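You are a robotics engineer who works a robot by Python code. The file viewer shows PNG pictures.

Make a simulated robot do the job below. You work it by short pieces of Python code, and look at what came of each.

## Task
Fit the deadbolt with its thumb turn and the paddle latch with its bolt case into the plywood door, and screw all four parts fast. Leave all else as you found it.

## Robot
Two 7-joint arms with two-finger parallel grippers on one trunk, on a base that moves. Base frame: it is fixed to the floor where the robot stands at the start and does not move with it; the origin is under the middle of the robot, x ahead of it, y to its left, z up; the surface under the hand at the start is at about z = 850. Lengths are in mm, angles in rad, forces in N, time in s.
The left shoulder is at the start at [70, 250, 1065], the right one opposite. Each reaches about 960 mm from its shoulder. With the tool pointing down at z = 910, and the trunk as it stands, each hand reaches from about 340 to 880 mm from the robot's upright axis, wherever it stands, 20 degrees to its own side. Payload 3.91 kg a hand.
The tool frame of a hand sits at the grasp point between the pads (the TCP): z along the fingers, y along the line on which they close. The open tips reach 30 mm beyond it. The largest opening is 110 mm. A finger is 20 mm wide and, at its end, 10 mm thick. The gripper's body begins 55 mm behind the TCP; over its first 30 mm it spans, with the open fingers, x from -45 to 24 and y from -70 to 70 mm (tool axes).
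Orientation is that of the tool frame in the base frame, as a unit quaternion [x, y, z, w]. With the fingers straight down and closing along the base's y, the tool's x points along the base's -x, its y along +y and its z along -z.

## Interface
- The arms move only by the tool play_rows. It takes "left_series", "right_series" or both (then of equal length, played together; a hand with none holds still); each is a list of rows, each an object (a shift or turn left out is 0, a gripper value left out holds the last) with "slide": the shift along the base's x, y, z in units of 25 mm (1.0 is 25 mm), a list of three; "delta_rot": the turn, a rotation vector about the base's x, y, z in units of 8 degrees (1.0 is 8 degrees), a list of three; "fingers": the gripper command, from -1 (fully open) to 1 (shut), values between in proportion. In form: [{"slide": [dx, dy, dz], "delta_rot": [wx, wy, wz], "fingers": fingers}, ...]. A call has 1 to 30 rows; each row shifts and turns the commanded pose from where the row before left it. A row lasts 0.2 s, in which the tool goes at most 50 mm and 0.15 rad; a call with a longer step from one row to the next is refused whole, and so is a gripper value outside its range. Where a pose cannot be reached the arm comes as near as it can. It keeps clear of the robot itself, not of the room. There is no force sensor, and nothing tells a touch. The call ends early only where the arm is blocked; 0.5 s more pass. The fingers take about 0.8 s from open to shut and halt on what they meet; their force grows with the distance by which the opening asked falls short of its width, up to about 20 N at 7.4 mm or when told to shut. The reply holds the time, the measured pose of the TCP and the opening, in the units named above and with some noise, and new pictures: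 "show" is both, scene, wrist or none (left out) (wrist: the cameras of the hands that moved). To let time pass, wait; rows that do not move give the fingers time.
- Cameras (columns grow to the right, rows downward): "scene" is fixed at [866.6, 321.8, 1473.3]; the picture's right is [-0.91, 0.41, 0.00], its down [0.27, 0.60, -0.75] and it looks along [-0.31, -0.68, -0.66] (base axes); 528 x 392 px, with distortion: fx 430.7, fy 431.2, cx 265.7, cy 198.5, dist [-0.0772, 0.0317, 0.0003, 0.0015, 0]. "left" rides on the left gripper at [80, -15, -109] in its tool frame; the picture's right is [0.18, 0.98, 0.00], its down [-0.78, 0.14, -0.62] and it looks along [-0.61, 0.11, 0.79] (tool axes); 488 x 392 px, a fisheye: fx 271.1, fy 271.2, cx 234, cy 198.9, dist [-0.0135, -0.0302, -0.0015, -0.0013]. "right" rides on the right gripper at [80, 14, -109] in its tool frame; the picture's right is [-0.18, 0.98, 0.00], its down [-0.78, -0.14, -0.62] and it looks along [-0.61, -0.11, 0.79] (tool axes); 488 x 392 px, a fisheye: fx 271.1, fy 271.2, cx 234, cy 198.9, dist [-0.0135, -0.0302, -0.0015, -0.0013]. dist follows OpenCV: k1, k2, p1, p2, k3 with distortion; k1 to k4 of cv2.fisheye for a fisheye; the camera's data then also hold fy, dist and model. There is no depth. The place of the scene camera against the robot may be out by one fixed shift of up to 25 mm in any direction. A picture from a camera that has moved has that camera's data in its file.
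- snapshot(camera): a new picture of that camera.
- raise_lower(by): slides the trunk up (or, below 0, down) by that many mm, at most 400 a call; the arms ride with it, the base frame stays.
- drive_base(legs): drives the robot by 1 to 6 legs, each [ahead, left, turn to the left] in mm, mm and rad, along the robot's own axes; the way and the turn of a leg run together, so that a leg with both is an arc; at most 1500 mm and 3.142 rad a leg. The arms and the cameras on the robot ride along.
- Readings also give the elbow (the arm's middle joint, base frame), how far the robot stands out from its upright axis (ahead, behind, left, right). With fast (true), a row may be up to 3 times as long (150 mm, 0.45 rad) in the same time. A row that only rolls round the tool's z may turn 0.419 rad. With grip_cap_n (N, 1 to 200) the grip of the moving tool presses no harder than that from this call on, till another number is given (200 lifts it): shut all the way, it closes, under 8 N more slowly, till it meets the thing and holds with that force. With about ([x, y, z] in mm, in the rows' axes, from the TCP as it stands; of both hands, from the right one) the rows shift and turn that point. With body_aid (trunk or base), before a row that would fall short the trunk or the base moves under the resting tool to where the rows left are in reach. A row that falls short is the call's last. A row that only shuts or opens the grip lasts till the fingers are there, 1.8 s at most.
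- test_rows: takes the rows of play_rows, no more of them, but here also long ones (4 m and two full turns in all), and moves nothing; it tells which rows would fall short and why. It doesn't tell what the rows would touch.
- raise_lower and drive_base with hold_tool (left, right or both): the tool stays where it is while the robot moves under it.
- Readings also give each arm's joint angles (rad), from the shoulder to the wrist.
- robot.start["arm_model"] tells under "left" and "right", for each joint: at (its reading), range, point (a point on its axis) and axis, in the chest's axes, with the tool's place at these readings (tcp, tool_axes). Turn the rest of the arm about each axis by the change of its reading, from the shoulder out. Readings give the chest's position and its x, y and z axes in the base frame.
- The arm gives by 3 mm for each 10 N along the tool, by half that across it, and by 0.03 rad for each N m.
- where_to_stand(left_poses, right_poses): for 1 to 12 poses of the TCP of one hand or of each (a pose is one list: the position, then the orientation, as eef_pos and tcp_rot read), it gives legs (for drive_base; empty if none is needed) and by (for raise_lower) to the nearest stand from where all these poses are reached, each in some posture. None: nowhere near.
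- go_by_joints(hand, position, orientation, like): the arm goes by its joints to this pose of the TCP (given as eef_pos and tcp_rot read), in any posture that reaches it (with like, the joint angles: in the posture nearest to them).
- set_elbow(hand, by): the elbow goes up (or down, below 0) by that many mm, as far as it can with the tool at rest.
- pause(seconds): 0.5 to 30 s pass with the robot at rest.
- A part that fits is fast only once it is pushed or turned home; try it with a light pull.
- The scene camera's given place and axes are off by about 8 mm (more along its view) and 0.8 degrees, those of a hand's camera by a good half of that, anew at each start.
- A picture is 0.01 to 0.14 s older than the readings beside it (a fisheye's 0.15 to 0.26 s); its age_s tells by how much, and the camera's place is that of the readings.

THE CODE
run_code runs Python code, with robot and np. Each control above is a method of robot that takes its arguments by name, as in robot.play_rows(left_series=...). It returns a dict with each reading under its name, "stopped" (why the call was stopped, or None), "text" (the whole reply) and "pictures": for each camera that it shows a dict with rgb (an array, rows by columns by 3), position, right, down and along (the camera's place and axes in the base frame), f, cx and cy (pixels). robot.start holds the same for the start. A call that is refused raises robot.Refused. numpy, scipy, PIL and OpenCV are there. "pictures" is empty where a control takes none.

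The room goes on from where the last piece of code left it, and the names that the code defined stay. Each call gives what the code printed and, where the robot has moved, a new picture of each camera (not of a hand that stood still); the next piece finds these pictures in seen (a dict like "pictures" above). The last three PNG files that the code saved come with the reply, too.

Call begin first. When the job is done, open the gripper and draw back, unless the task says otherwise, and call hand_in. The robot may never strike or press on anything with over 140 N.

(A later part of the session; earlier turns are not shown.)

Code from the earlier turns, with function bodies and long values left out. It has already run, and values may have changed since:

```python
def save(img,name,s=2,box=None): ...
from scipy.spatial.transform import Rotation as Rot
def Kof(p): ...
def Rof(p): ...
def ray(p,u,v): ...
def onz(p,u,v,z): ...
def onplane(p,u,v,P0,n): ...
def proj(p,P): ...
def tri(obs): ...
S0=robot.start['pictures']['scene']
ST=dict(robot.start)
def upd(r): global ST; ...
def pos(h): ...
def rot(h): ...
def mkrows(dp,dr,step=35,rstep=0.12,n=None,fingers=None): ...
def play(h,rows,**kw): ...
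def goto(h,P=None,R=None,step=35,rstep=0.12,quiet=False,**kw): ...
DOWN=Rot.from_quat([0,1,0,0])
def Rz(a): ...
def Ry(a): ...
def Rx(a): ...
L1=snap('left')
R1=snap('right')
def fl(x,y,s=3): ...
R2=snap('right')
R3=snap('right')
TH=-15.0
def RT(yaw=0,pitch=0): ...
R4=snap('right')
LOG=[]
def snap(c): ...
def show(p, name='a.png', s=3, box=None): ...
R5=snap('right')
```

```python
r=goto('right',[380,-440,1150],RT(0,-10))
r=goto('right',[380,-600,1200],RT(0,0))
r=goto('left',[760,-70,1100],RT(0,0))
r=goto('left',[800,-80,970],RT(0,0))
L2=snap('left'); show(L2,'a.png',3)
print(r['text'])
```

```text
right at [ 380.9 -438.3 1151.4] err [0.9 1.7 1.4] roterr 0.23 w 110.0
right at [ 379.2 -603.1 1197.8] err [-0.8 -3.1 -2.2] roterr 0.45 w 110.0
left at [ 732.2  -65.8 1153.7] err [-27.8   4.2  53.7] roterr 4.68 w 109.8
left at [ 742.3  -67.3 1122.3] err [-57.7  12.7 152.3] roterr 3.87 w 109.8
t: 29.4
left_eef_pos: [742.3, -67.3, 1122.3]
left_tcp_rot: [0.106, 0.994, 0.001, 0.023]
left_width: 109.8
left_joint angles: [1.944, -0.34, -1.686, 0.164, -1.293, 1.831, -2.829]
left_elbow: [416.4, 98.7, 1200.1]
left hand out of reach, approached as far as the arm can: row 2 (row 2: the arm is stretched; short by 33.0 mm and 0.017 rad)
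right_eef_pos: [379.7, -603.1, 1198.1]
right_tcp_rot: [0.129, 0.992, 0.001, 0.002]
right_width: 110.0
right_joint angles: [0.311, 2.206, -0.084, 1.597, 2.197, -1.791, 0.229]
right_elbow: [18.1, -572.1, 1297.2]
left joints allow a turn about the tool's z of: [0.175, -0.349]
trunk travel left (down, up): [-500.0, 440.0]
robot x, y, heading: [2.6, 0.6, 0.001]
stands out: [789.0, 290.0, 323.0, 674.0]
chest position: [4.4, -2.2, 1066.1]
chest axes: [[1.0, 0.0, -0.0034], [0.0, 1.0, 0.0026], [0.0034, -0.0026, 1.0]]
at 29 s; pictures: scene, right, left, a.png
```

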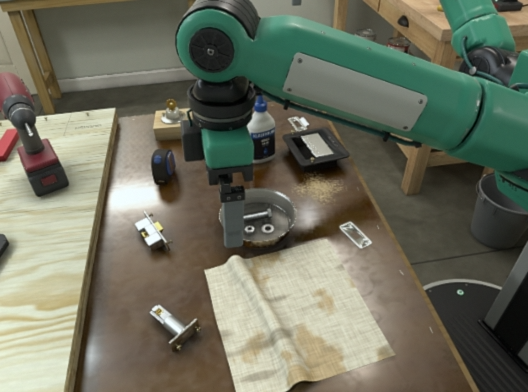

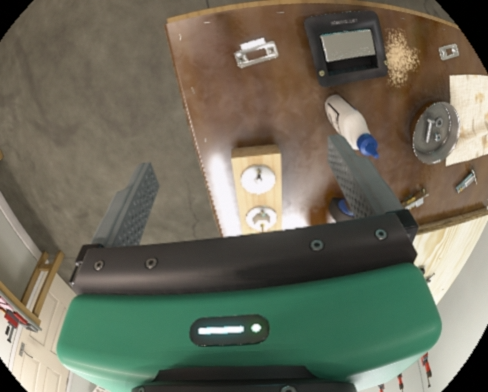

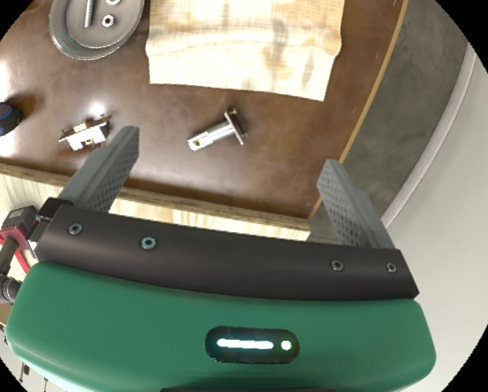

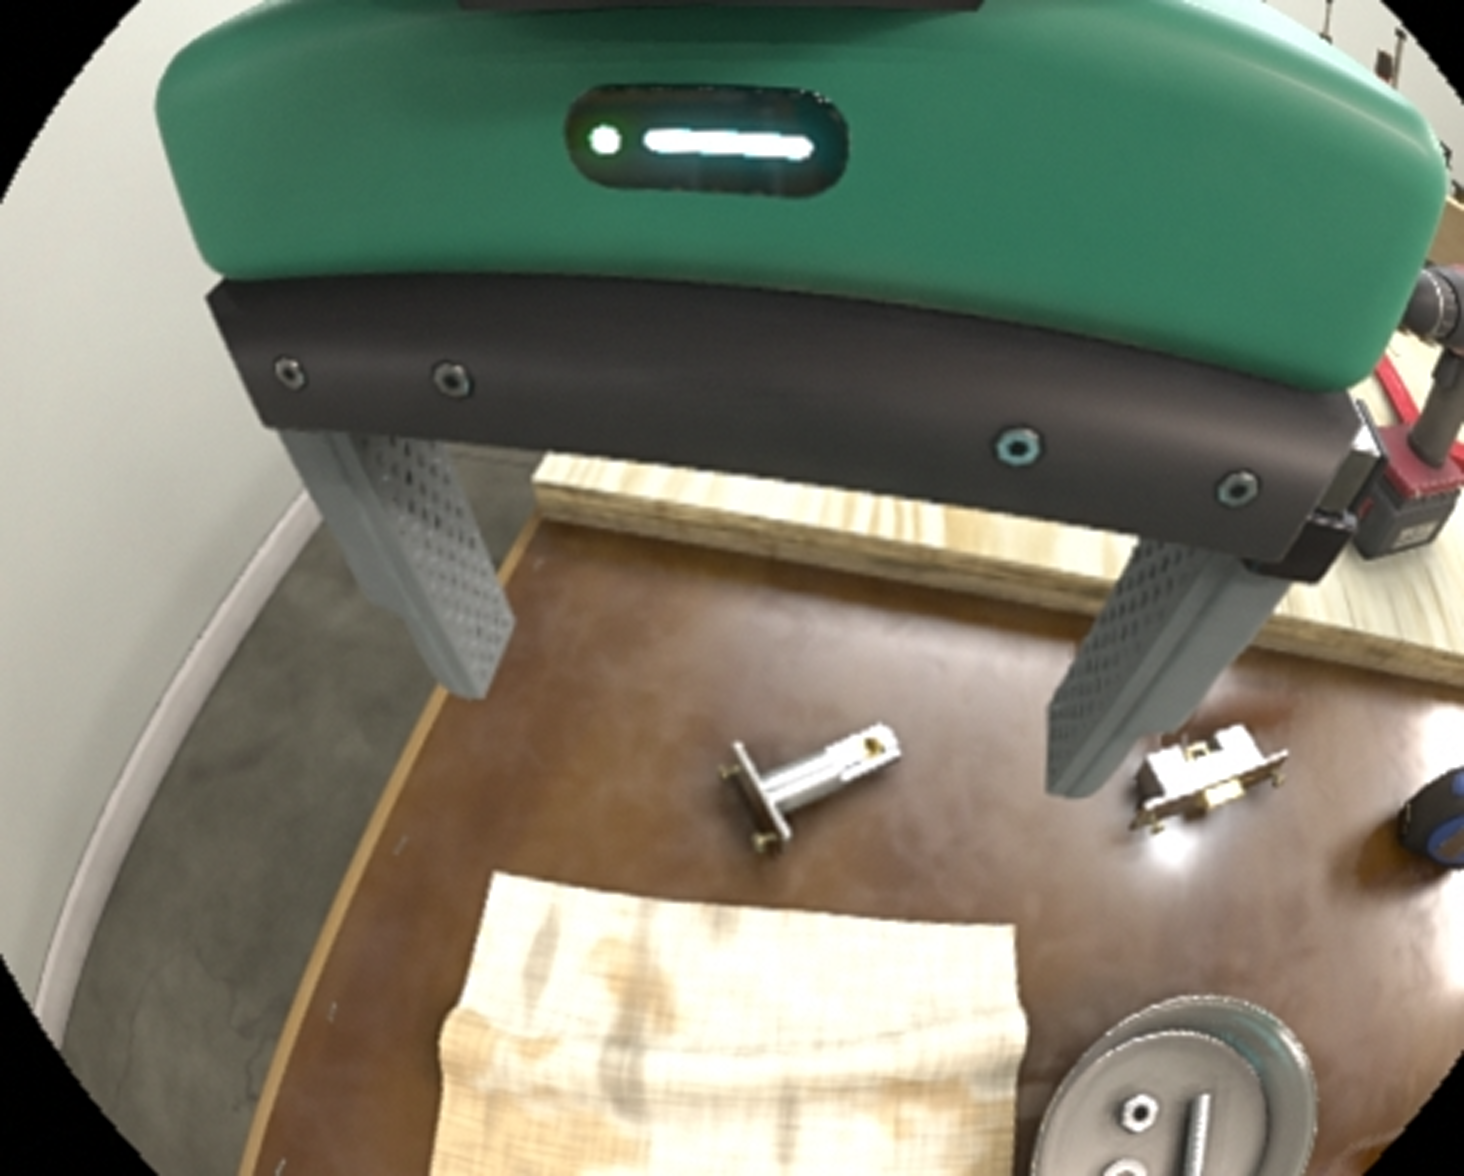

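```python
import time
r=goto('left',[560,100,1200],RT(0,0))
r=goto('right',[480,-350,1200],RT(0,0))
r=upd(robot.drive_base(legs=[[0,0,np.radians(-15)],[70,0,0]]))
print(r['text'])
```

```text
left at [ 559.3  100.8 1199.6] err [-0.7  0.8 -0.4] roterr 0.35 w 109.8
right at [ 481.9 -352.1 1200.2] err [ 1.9 -2.1  0.2] roterr 0.13 w 110.0
t: 37.7
left_eef_pos: [631.7, -68.3, 1201.2]
left_tcp_rot: [0.262, 0.965, 0.0, 0.003]
left_width: 109.8
left_joint angles: [2.201, 0.443, -1.62, 1.456, -1.028, 1.841, -2.332]
left_elbow: [531.3, 275.1, 1282.1]
right_eef_pos: [439.5, -484.7, 1202.4]
right_tcp_rot: [0.259, 0.966, 0.0, 0.002]
right_width: 110.0
right_joint angles: [-0.227, 2.363, 0.593, 1.724, 2.368, -1.655, 0.784]
right_elbow: [77.1, -564.7, 1346.6]
trunk travel left (down, up): [-500.0, 440.0]
robot x, y, heading: [68.6, -19.1, -0.264]
stands out: [609.0, 290.0, 476.0, 611.0]
chest position: [71.0, -20.4, 1064.9]
chest axes: [[0.9648, -0.2631, -0.0027], [0.2631, 0.9648, 0.0008], [0.0024, -0.0015, 1.0]]
at 38 s; pictures: scene, right, left
```

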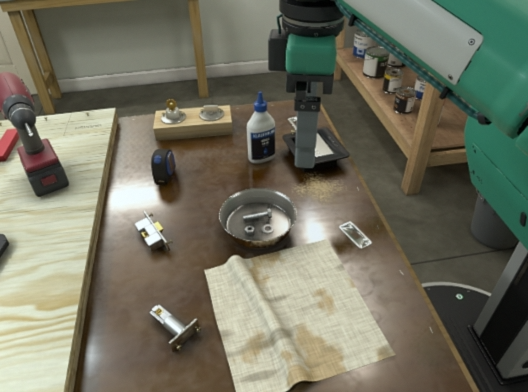

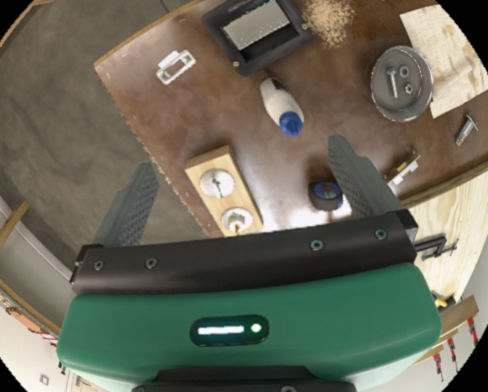

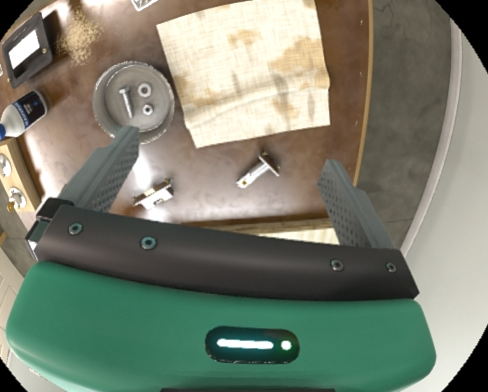

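```python
r=goto('left',[760,-50,1050],RT(0,0))
r=goto('left',[815,-75,945],RT(0,0))
L3=snap('left'); show(L3,'a.png',3)
print(r['text'])
```

```text
left at [ 762.7  -51.7 1050.6] err [ 2.7 -1.7  0.6] roterr 0.26 w 109.8
left at [816.1 -76.4 944.9] err [ 1.1 -1.4 -0.1] roterr 0.58 w 109.8
t: 41.4
left_eef_pos: [816.1, -76.4, 944.9]
left_tcp_rot: [0.127, 0.992, -0.003, -0.002]
left_width: 109.8
left_joint angles: [1.801, 0.358, -1.808, 1.108, -1.304, 1.527, -2.414]
left_elbow: [594.8, 222.8, 1146.2]
right_eef_pos: [440.2, -484.2, 1200.9]
right_tcp_rot: [0.259, 0.966, 0.001, 0.001]
right_width: 110.0
right_joint angles: [-0.225, 2.363, 0.592, 1.726, 2.368, -1.653, 0.785]
right_elbow: [77.5, -562.7, 1343.6]
left joints allow a turn about the tool's z of: [0.524, -5.585]
trunk travel left (down, up): [-500.0, 440.0]
robot x, y, heading: [68.5, -19.1, -0.264]
stands out: [793.0, 290.0, 454.0, 611.0]
chest position: [70.2, -20.2, 1065.4]
chest axes: [[0.9648, -0.2631, -0.0035], [0.2631, 0.9648, 0.0008], [0.0032, -0.0016, 1.0]]
at 41 s; pictures: scene, left, a.png
```

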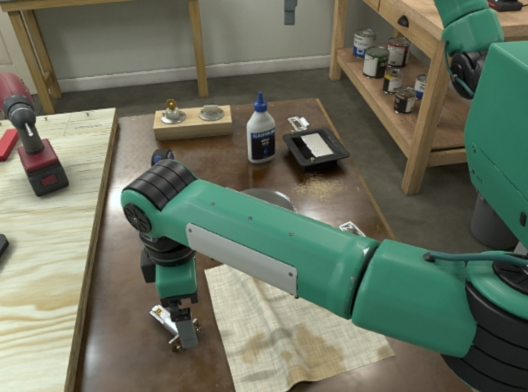

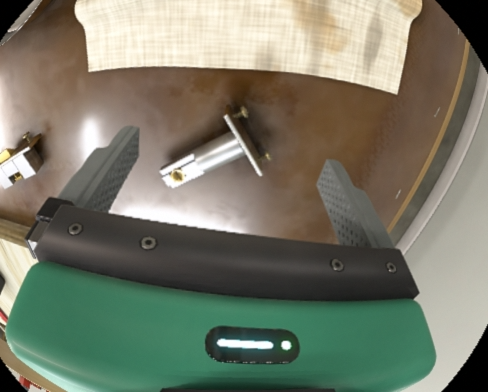

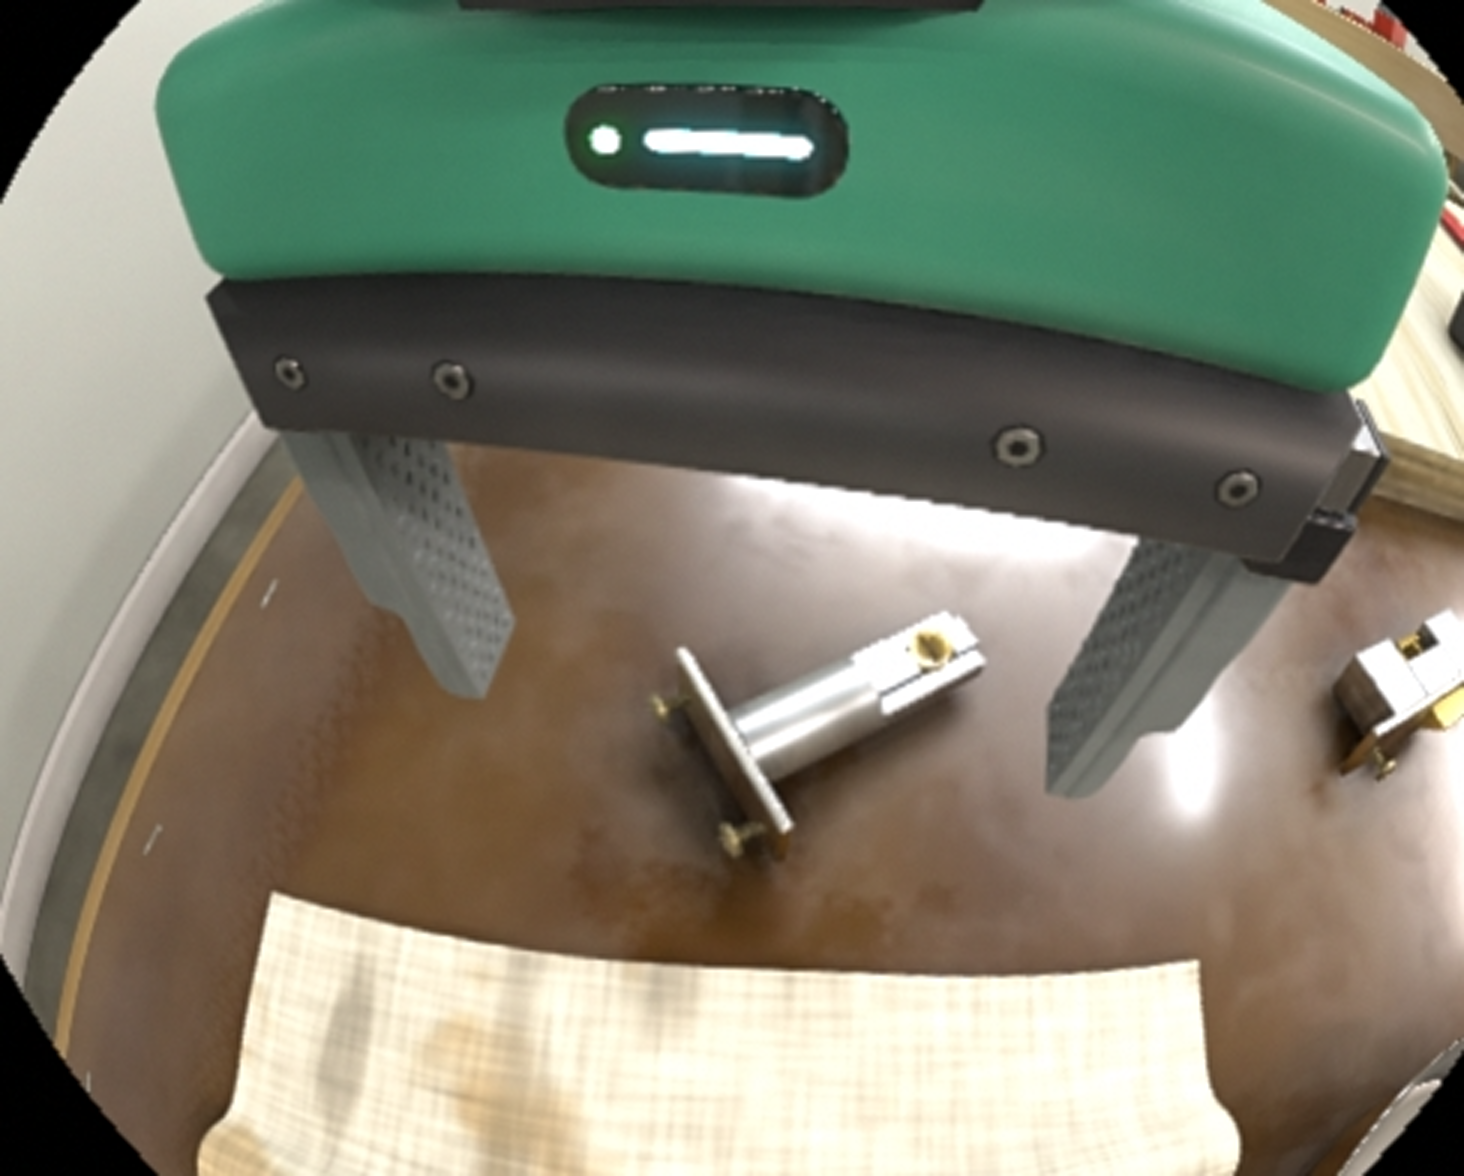

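```python
show(L3,'b.png',7,(190,190,350,300))
r=goto('left',[780,-100,1020],RT(0,0))
r=goto('left',[700,20,1100],RT(0,0))
r=goto('right',[600,-400,1200],RT(0,0))
r=goto('right',[740,-320,1100],RT(0,0))
r=goto('right',[790,-310,945],RT(0,0))
R6=snap('right'); show(R6,'a.png',3)
print(r['text'])
```

```text
left at [ 777.2  -99.4 1019.4] err [-2.8  0.6 -0.6] roterr 0.45 w 109.8
left at [ 702.3   22.9 1098.8] err [ 2.3  2.9 -1.2] roterr 0.69 w 109.8
right at [ 599.8 -398.2 1198.9] err [-0.2  1.8 -1.1] roterr 0.31 w 110.0
right at [ 606.1 -394.5 1193. ] err [-133.9  -74.5   93. ] roterr 0.39 w 110.0
right at [ 611.4 -394.3 1185.6] err [-178.6  -84.3  240.6] roterr 0.58 w 110.0
t: 49.0
left_eef_pos: [702.7, 23.0, 1098.5]
left_tcp_rot: [0.133, 0.991, -0.003, 0.003]
left_width: 109.8
left_joint angles: [2.086, 0.668, -1.731, 1.571, -1.173, 1.724, -2.238]
left_elbow: [539.9, 354.5, 1222.1]
right_eef_pos: [611.4, -394.3, 1185.6]
right_tcp_rot: [0.135, 0.991, 0.001, 0.002]
right_width: 110.0
right_joint angles: [-1.047, 2.553, 1.564, 1.328, 1.937, -1.936, 0.813]
right_elbow: [304.1, -555.3, 1237.4]
right hand out of reach, approached as far as the arm can: row 1 (row 1: joint 2 at its end (1 is at the shoulder); short by 22.0 mm and 0.0 rad)
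right joints allow a turn about the tool's z of: [2.094, -3.84]
trunk travel left (down, up): [-500.0, 440.0]
robot x, y, heading: [68.5, -19.1, -0.264]
stands out: [680.0, 290.0, 561.0, 529.0]
chest position: [73.2, -19.0, 1065.5]
chest axes: [[0.9648, -0.2631, -0.0042], [0.2631, 0.9648, 0.0], [0.004, -0.0011, 1.0]]
at 49 s; pictures: scene, right, left, b.png, a.png
```

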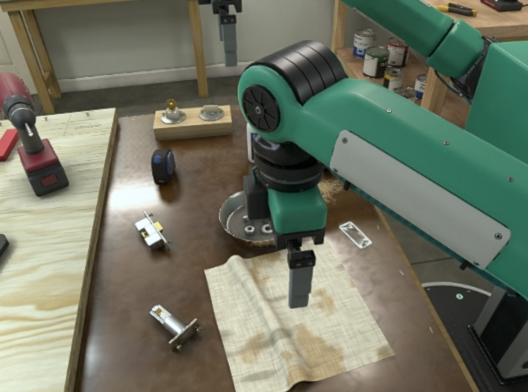

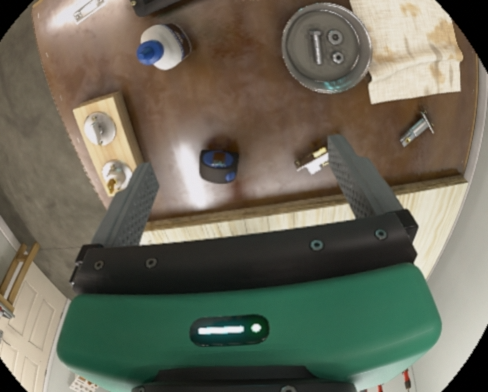

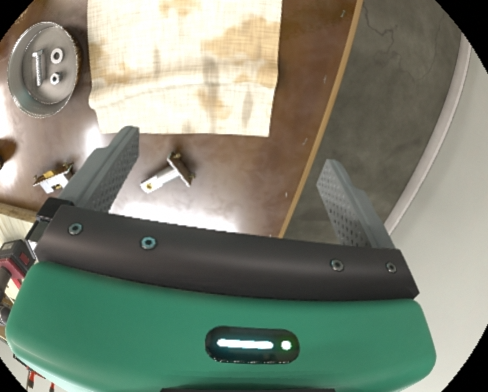

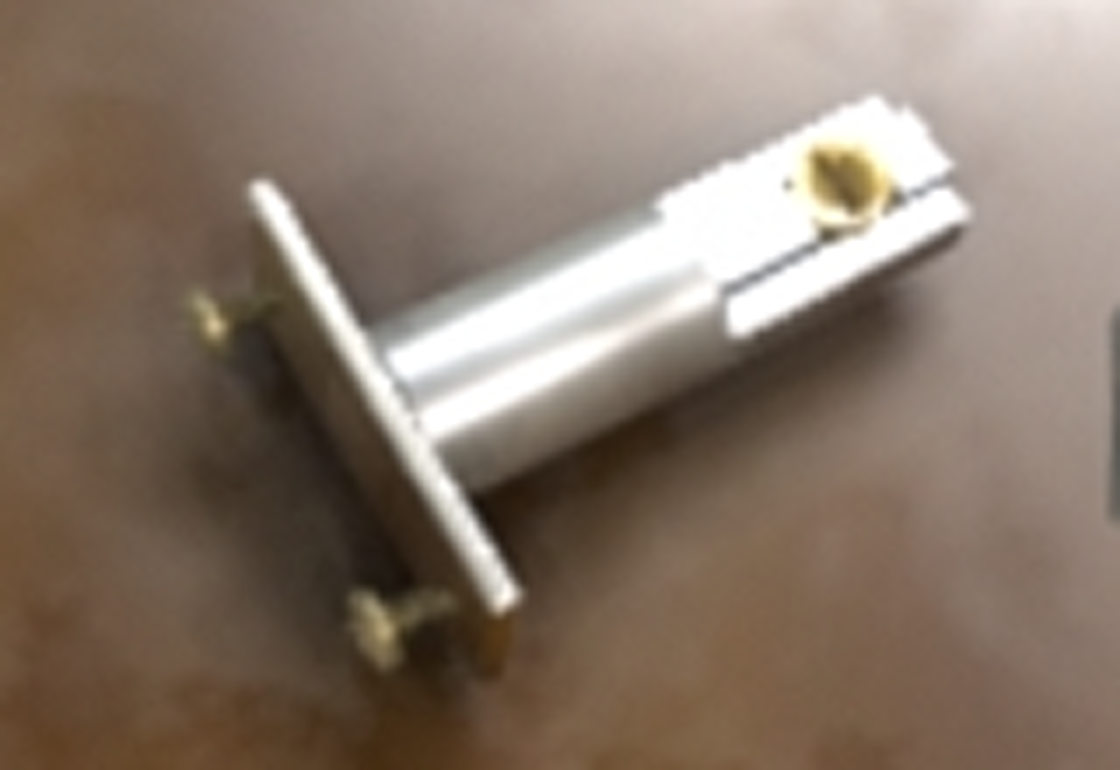

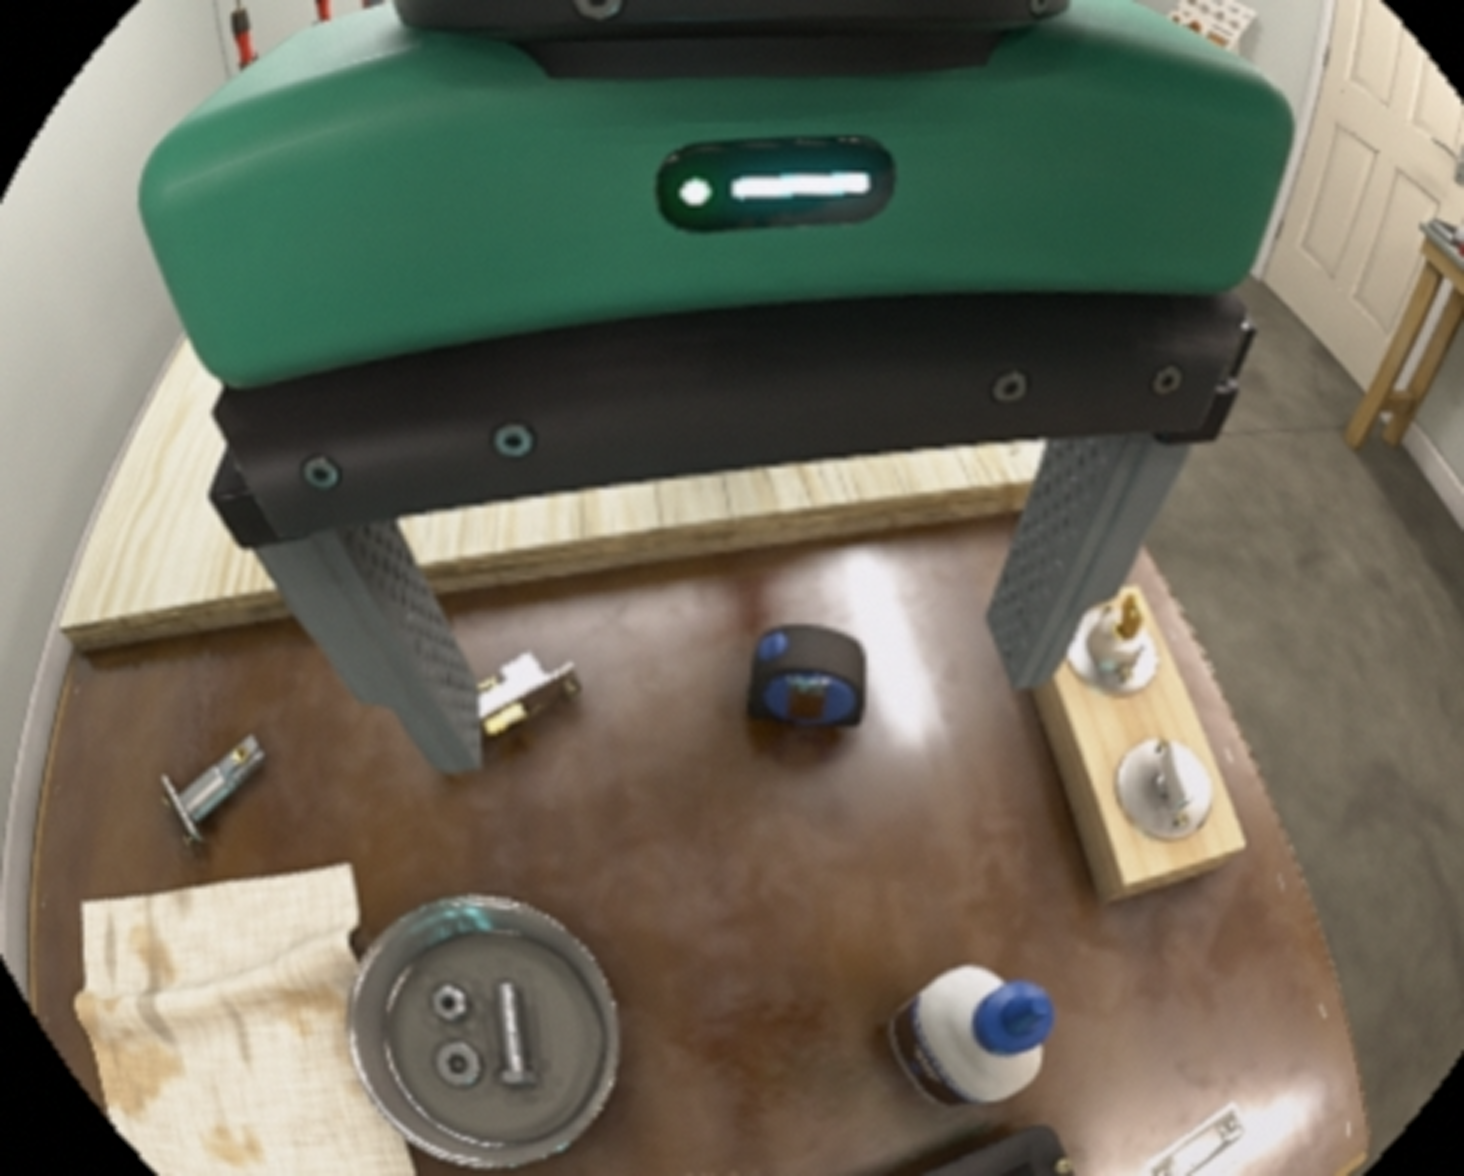

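```python
from scipy.optimize import least_squares
AM=robot.start['arm_model']
def fk_chest(h,q,allpts=False):
    m=AM[h]; R=np.eye(3); t=np.zeros(3); pts=[]; axs=[]
    for i in range(7):
        a=np.array(m['axis'][i]); a=a/np.linalg.norm(a); p=np.array(m['point'][i])
        pts.append(R@p+t); axs.append(R@a)
        Ri=Rot.from_rotvec(a*(q[i]-m['at'][i])).as_matrix()
        t=R@(p-Ri@p)+t; R=R@Ri
    P=R@np.array(m['tcp'])+t; T=R@np.array(m['tool_axes']).T
    return (P,T,np.array(pts),np.array(axs)) if allpts else (P,T)
def chest(base=None,z=None):
    if base is None:
        C=np.array(ST['chest axes']).T
        return np.array(ST['chest position']),C
    return np.array([base[0],base[1],z]),Rot.from_euler('z',base[2]).as_matrix()
def jq(h): return np.array(ST[h+'_joint angles'])
print(ST['chest axes'])
for h in('left','right'):
    P,T=fk_chest(h,jq(h)); c,C=chest()
    print(h,C@P+c,C.T@P+c,pos(h))
```

```text
[[0.9648, -0.2631, -0.0042], [0.2631, 0.9648, 0.0], [0.004, -0.0011, 1.0]]
left [ 701.2   26.2 1100.5] [ 591.   338.7 1105.1] [ 702.7   23.  1098.5]
right [ 610.2 -392.  1188.7] [ 724.2  -67.9 1194. ] [ 611.4 -394.3 1185.6]
at 49 s; pictures: none, as the robot has not moved
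```

```python
def lims(h): return np.array(AM[h]['range'])
def ik(h,P,R,q0,ch=None,wm=0.3,wq=0.0):
    c,C=chest() if ch is None else ch
    Pc=C.T@(np.array(P)-c); Tc=C.T@R.as_matrix(); L=lims(h); mid=L.mean(1); half=(L[:,1]-L[:,0])/2
    def f(q,w):
        p,T=fk_chest(h,q)
        e=Rot.from_matrix(T@Tc.T).as_rotvec()
        marg=np.maximum(0,0.6-(half-np.abs(q-mid)))
        return np.r_[(p-Pc)/10,e*20,w*marg*2,w*0.15*(q-mid)/half,wq*(q-q0)]
    q=np.clip(q0,L[:,0]+1e-3,L[:,1]-1e-3)
    s=least_squares(f,q,bounds=(L[:,0],L[:,1]),args=(wm,),max_nfev=60)
    q=s.x; p,T=fk_chest(h,q)
    err=np.linalg.norm(p-Pc); er=Rot.from_matrix(T@Tc.T).magnitude()
    return q,err,er,(half-np.abs(q-mid)).min()
def iks(h,P,R,ch=None,n=16,seed=0,pr=True):
    rng=np.random.default_rng(seed); L=lims(h); out=[]
    for i in range(n):
        q0=jq(h) if i==0 else rng.uniform(L[:,0],L[:,1])
        q,e,er,m=ik(h,P,R,q0,ch)
        if e<3 and er<0.02 and not any(np.abs(q-o[0]).max()<0.25 for o in out): out.append((q,m))
    out.sort(key=lambda o:-o[1])
    if pr:
        c,C=chest() if ch is None else ch
        for q,m in out: print(np.round(q,2).tolist(),'margin %.2f'%m,'elbow',C@fk_chest(h,q,True)[2][3]+c)
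    return out
class Short(Exception): pass
def goto(h,P=None,R=None,step=35,rstep=0.12,quiet=False,**kw):
    dp=np.zeros(3) if P is None else np.array(P,float)-pos(h)
    dr=np.zeros(3) if R is None else (R*rot(h).inv()).as_rotvec()
    r=play(h,mkrows(dp,dr,step,rstep),**kw)
    e=0 if P is None else np.linalg.norm(pos(h)-P); er=0 if R is None else np.degrees((R*rot(h).inv()).magnitude())
    if not quiet: print(h,'at',pos(h),'err',None if P is None else pos(h)-P,'roterr %.2f'%er,'w',ST[h+'_width'])
    if r['stopped'] or 'out of reach' in r['text']:
        print([l for l in r['text'].split('\n') if 'reach' in l or 'block' in l or 'stop' in l]); raise Short()
    return r
t=time.time()
o=iks('right',[790,-310,945],RT(0,0)); print(time.time()-t)
o=iks('right',[600,-400,1200],RT(0,0))
```

```text
[1.83, 0.15, -1.98, 0.82, 2.01, -1.48, 0.6] margin 0.53 elbow [ 435.9 -416.2 1159.7]
[1.82, 0.15, -1.96, 0.83, -1.15, 1.49, -2.54] margin 0.47 elbow [ 436.  -417.6 1156.9]
3.2738258838653564
[2.41, 0.54, -2.08, 1.33, 2.25, -1.72, 0.65] margin 0.28 elbow [ 257.6 -523.7 1320.7]
[2.4, 0.54, -2.06, 1.33, -0.91, 1.73, -2.48] margin 0.27 elbow [ 258.9 -525.7 1317.8]
[-0.82, 2.57, 1.22, 1.33, 2.15, -1.8, 0.71] margin 0.00 elbow [ 269.1 -538.7 1296. ]
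[-0.82, 2.57, 1.22, 1.33, -0.99, 1.8, -2.44] margin 0.00 elbow [ 268.9 -538.7 1296.1]
at 49 s; pictures: none, as the robot has not moved
```

```python
def gj(h,P,R,like):
    r=upd(robot.go_by_joints(hand=h,position=list(map(float,P)),orientation=R.as_quat().tolist(),like=list(map(float,like))))
    print(h,'gj at',pos(h),'q',np.round(jq(h),2).tolist(),'stopped',r['stopped']); return r
try:
    r=gj('right',[600,-480,1200],RT(0,0),[2.3, 0.54, -2.08, 1.33, 2.25, -1.72, 0.65])
    print(r['text'])
except robot.Refused as e: print(e)
```

```text
it found no way there; nothing moved
at 49 s; pictures: scene
```

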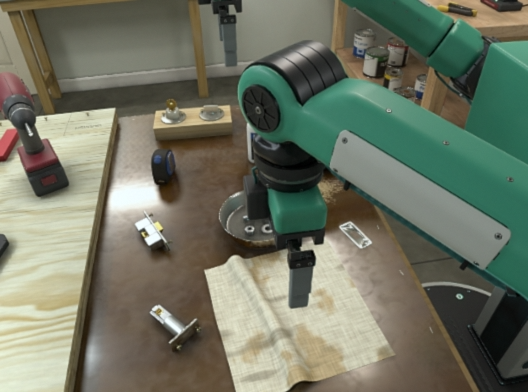

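```python
def B2W(a,l,z):
    x,y,t=ST['robot x, y, heading']; return np.array([x+a*np.cos(t)-l*np.sin(t),y+a*np.sin(t)+l*np.cos(t),z])
r=goto('right',B2W(400,-560,1150),RT(0,0))
print(jq('right').round(2).tolist())
for P in (B2W(400,-600,1100),B2W(350,-650,1050),B2W(450,-500,1100)):
    print(P); o=iks('right',P,RT(0,0),n=12)
```

```text
right at [ 311.1 -664.8 1148.6] err [ 2.6 -0.7 -1.4] roterr 0.24 w 110.0
[0.16, 1.89, 0.29, 1.73, 1.98, -1.94, 0.26]
[ 299.4 -702.2 1100. ]
[0.27, 2.13, -0.2, 1.72, 2.12, -1.59, 0.02] margin 0.42 elbow [ -55.1 -595.9 1272.7]
[2.32, -0.09, 1.74, 1.72, -2.31, -1.41, -1.51] margin 0.31 elbow [ 357.9 -339.2 1336.4]
[0.12, 2.45, -0.4, 1.72, -0.71, 1.32, 2.93] margin 0.07 elbow [ -16.9 -525.2 1367.2]
[0.34, 1.88, -0.02, 1.72, -1.22, 1.84, -3.0] margin 0.00 elbow [ -50.6 -639.7 1185.1]
[ 238.2 -737.6 1050. ]
[0.53, 2.11, -0.54, 1.77, 2.03, -1.54, -0.1] margin 0.46 elbow [-102.4 -591.5 1243.5]
[2.31, 0.05, 1.73, 1.77, -2.28, -1.29, -1.66] margin 0.45 elbow [ 346.6 -394.7 1329.7]
[0.24, 2.39, -0.61, 1.77, -0.8, 1.25, 2.84] margin 0.16 elbow [ -54.8 -535.8 1344.1]
[ 373.6 -618.6 1100. ]
[-0.02, 2.12, 0.17, 1.8, 2.14, -1.58, 0.29] margin 0.43 elbow [   3.4 -610.5 1276.8]
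[-0.07, 2.02, 0.31, 1.81, -1.08, 1.67, -2.8] margin 0.20 elbow [   6.2 -630.5 1242.4]
[2.44, -0.28, 1.97, 1.8, -2.38, -1.35, -1.26] margin 0.12 elbow [ 341.9 -255.7 1358.2]
at 52 s; pictures: scene, right
```

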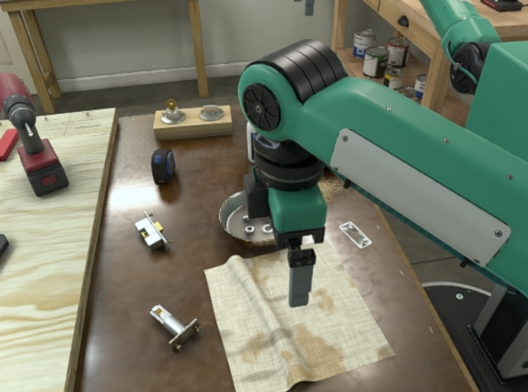

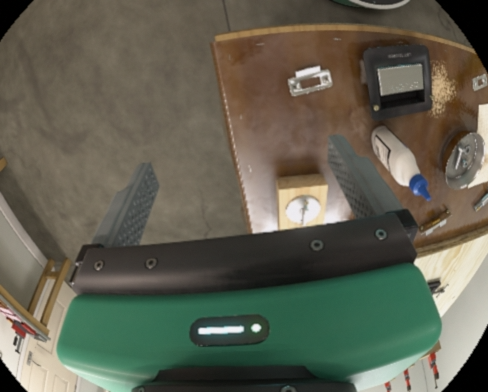

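```python
def fkw(h,q):
    c,C=chest(); P,T,pts,_=fk_chest(h,q,True); return C@P+c,Rot.from_matrix(C@T),pts@C.T+c
q0=jq('right')
q1=np.array([1.9,1.15,-1.5,1.6,2.0,-1.7,0.3])
for s in np.linspace(0,1,6):
    P,R,pts=fkw('right',q0+(q1-q0)*s); print(s,P,pts[3],R.apply([0,0,1]).round(2).tolist())
```

```text
0.0 [ 310.1 -661.3 1150.8] [ -31.7 -641.5 1196.7] [0.0, -0.0, -1.0]
0.2 [ 303.4 -686.2 1100.6] [ -48.1 -653.8 1132.6] [0.11, 0.16, -0.98]
0.4 [ 338.5 -679.8 1056.4] [ -24.1 -666.2 1079.2] [0.18, 0.31, -0.93]
0.6000000000000001 [ 399.7 -646.7 1037.5] [  28.8 -675.4 1055.4] [0.19, 0.39, -0.9]
0.8 [ 463.7 -598.5 1048.3] [  91.2 -677.1 1071.1] [0.17, 0.4, -0.9]
1.0 [ 512.1 -552.6 1081.9] [ 141.6 -666.6 1125. ] [0.16, 0.31, -0.94]
at 52 s; pictures: none, as the robot has not moved
```

```python
r=upd(robot.raise_lower(by=120))
P,R,pts=fkw('right',q1)
try:
    r=gj('right',P,R,q1)
except robot.Refused as e: print(e)
print(ST['text'])
```

```text
right gj at [ 513.2 -553.  1200.3] q [1.82, 1.15, -1.39, 1.61, 1.97, -1.73, 0.32] stopped None
t: 58.8
left_eef_pos: [702.5, 22.4, 1218.2]
left_tcp_rot: [0.133, 0.991, -0.003, 0.003]
left_width: 109.8
left_joint angles: [2.094, 0.668, -1.747, 1.573, -1.168, 1.714, -2.241]
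left_elbow: [536.1, 354.6, 1347.8]
right_eef_pos: [513.2, -553.0, 1200.3]
right_tcp_rot: [0.008, 0.984, 0.161, 0.079]
right_width: 110.0
right_joint angles: [1.819, 1.154, -1.389, 1.614, 1.974, -1.728, 0.321]
right_elbow: [142.4, -665.6, 1232.6]
trunk travel left (down, up): [-620.0, 320.0]
robot x, y, heading: [68.5, -19.1, -0.264]
stands out: [656.0, 290.0, 560.0, 681.0]
chest position: [72.0, -19.8, 1186.0]
chest axes: [[0.9648, -0.2631, -0.0038], [0.2631, 0.9648, 0.0008], [0.0035, -0.0018, 1.0]]
at 59 s; pictures: scene, right, left
```

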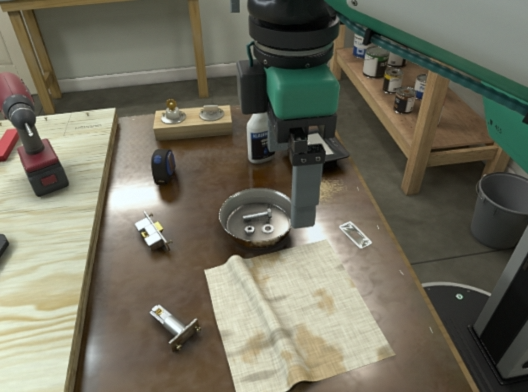

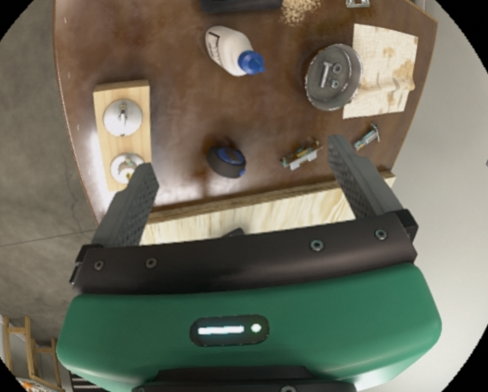

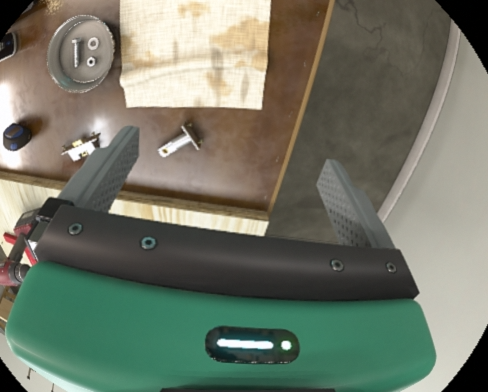

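```python
r=goto('right',[720,-340,1120],RT(0,0))
r=goto('right',[790,-310,950],RT(0,0))
R6=snap('right'); show(R6,'a.png',3)
print(jq('right').round(2).tolist())
```

```text
right at [ 721.  -339.4 1119.5] err [ 1.   0.6 -0.5] roterr 0.47 w 110.0
right at [ 788.6 -310.4  951.4] err [-1.4 -0.4  1.4] roterr 0.48 w 110.0
[1.54, 0.19, -1.66, 0.87, 1.6, -1.48, 0.67]
at 64 s; pictures: scene, right, a.png
```

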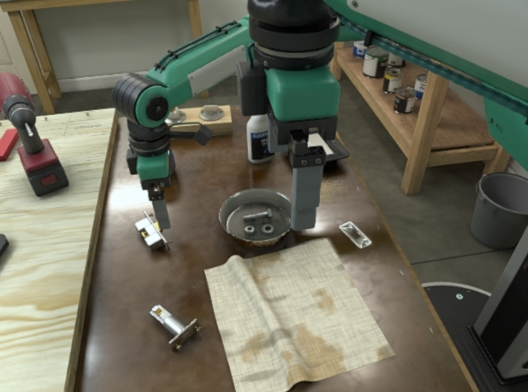

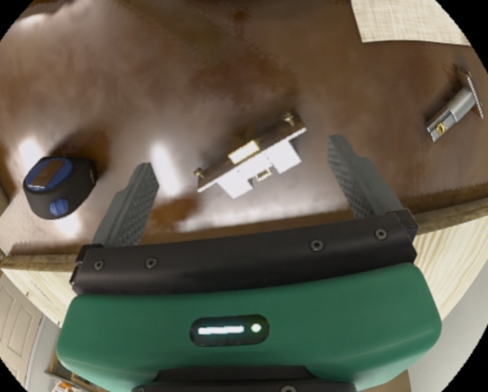

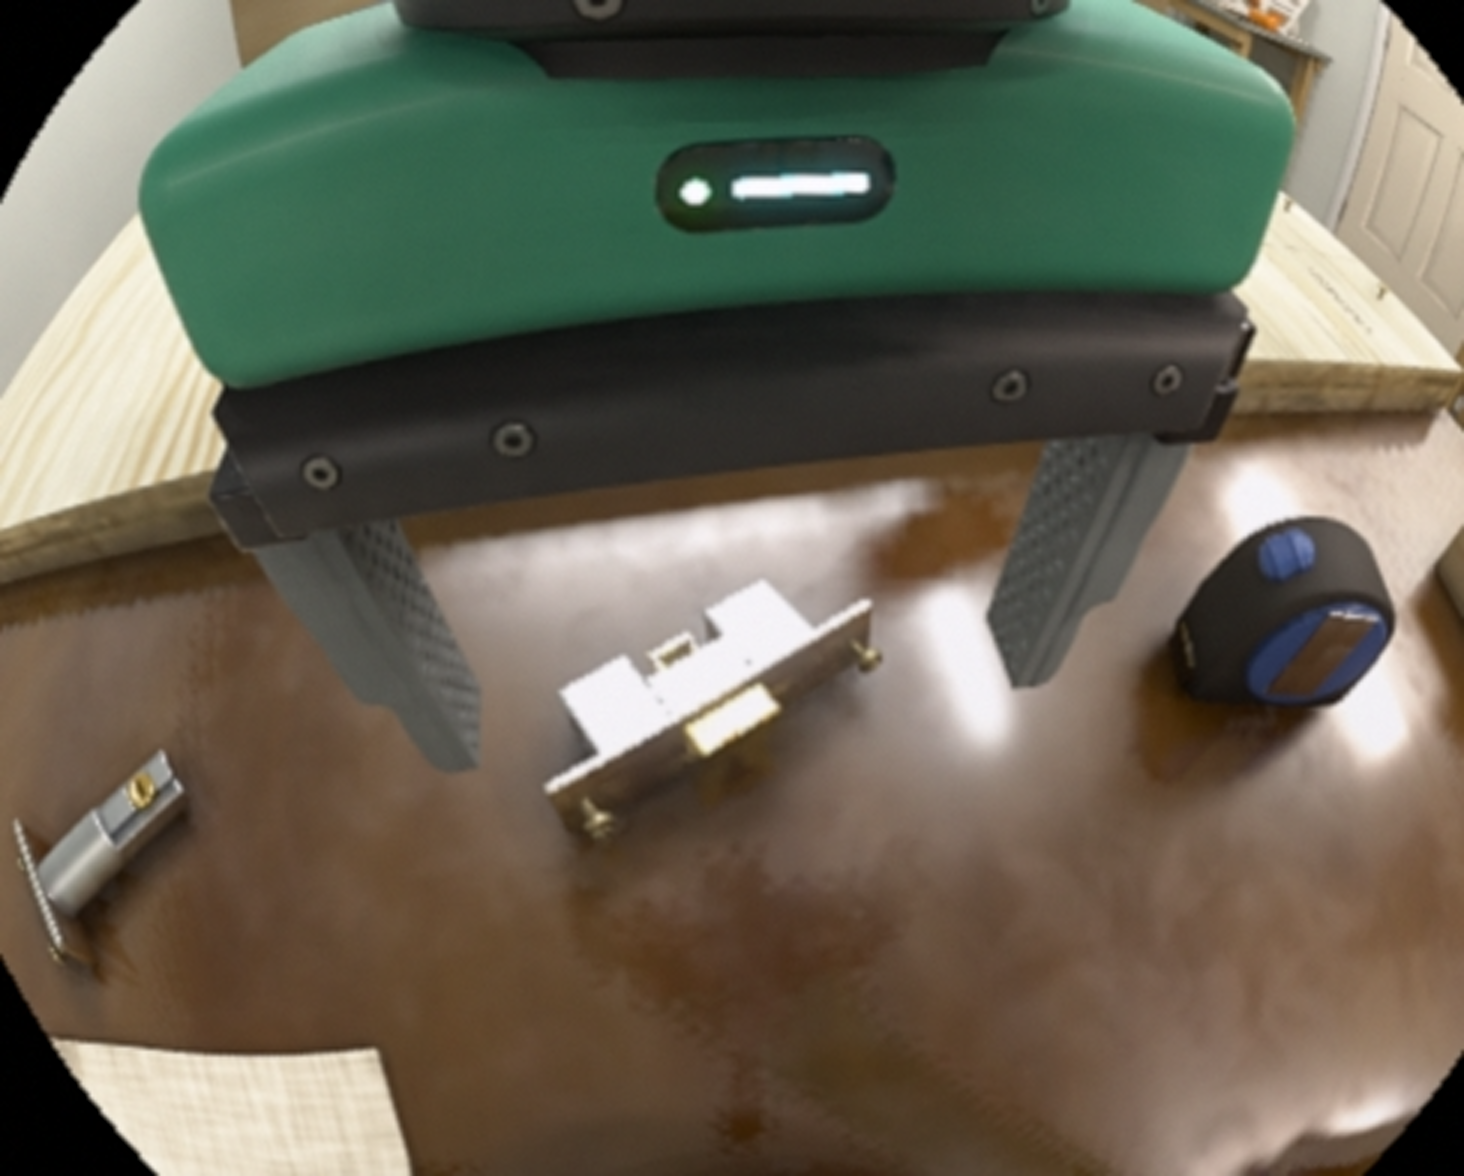

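```python
r=goto('right',[740,-330,1100],RT(0,0))
r=goto('right',B2W(520,-220,1280),RT(0,10))
r=goto('left',B2W(520,220,1280),RT(0,10))
print(jq('right').round(2).tolist(),jq('left').round(2).tolist(),ST['stands out'])
Uv=np.array([np.cos(np.radians(TH)),np.sin(np.radians(TH)),0]); Vv=np.array([-Uv[1],Uv[0],0]); Zv=np.array([0,0,1.])
def W(u,v,z): return u*Uv+v*Vv+z*Zv
def UV(P): P=np.array(P,float); return np.stack([P@Uv,P@Vv,P[...,2]],-1)
def base_uv():
    x,y,t=ST['robot x, y, heading']; a=UV([x,y,0]); return a[0],a[1],np.degrees(t)-TH
def drive_to(u,v,hd=None,**kw):
    x,y,t=ST['robot x, y, heading']; P=W(u,v,0); d=P[:2]-[x,y]
    a=d[0]*np.cos(t)+d[1]*np.sin(t); l=-d[0]*np.sin(t)+d[1]*np.cos(t); legs=[]
    if np.hypot(a,l)>2:
        n=int(np.ceil(np.hypot(a,l)/1400)); legs+= [[float(a/n),float(l/n),0]]*n
    if hd is not None:
        dt=(np.radians(hd+TH)-t+np.pi)%(2*np.pi)-np.pi
        if abs(dt)>0.005: legs.append([0,0,float(dt)])
    r=upd(robot.drive_base(legs=legs,**kw)); print('base',np.round(base_uv(),1),'stopped',r['stopped'],[l for l in r['text'].split('\n') if 'bump' in l or 'short' in l])
    if r['stopped']: raise Short()
    return r
r=drive_to(71,-690)
```

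```text
right at [ 738.8 -330.7 1102.4] err [-1.2 -0.7  2.4] roterr 0.21 w 110.0
right at [ 510.2 -366.2 1277.9] err [-2.9  1.  -2.1] roterr 0.55 w 110.0
left at [ 624.7   57.8 1281.7] err [-3.2  0.2  1.7] roterr 0.56 w 109.8
[2.1, 0.81, -1.48, 1.84, 1.91, -1.83, 1.08] [2.26, 0.8, -1.68, 1.84, -1.17, 1.73, -2.09] [554.0, 290.0, 599.0, 600.0]
base [  66.7 -678.8   -0.7] stopped None []
at 73 s; pictures: scene, right, left
```

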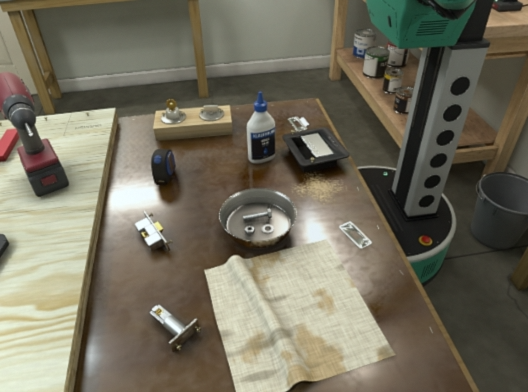

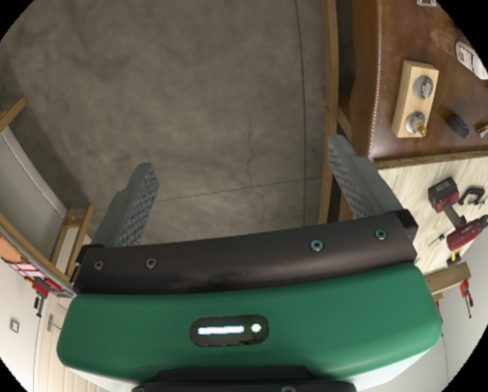

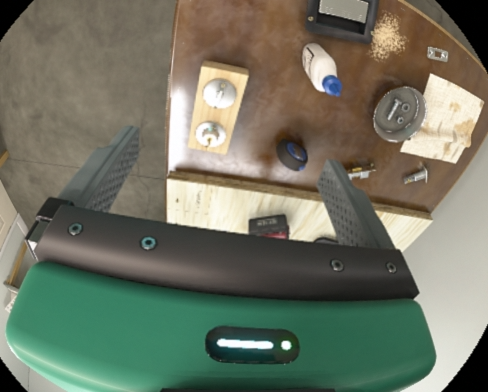

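```python
r=drive_to(260,-960)
r=drive_to(600,-1250)
r=drive_to(1400,-1250,90)
print(r['text'])
R7=snap('right'); show(R7,'a.png',3)
L4=snap('left'); show(L4,'b.png',3)
```

```text
base [ 255.7 -959.5   -0.4] stopped None []
base [  607.7 -1255.3    -0.4] stopped None []
base [ 1395.5 -1237.4    90.5] stopped None []
t: 88.3
left_eef_pos: [944.0, -998.4, 1281.3]
left_tcp_rot: [-0.613, 0.785, 0.056, 0.068]
left_width: 109.8
left_joint angles: [2.26, 0.806, -1.679, 1.834, -1.162, 1.735, -2.093]
left_elbow: [594.5, -1135.7, 1370.6]
right_eef_pos: [1368.5, -1106.6, 1278.0]
right_tcp_rot: [-0.611, 0.787, 0.055, 0.066]
right_width: 110.0
right_joint angles: [2.098, 0.806, -1.477, 1.834, 1.908, -1.831, 1.084]
right_elbow: [1614.6, -1379.4, 1336.1]
trunk travel left (down, up): [-621.0, 319.0]
robot x, y, heading: [1027.7, -1556.4, 1.318]
stands out: [555.0, 290.0, 599.0, 599.0]
chest position: [1028.5, -1551.3, 1186.0]
chest axes: [[0.2508, 0.968, -0.0035], [-0.968, 0.2508, 0.0003], [0.0012, 0.0033, 1.0]]
at 88 s; pictures: scene, right, left, a.png, b.png
```

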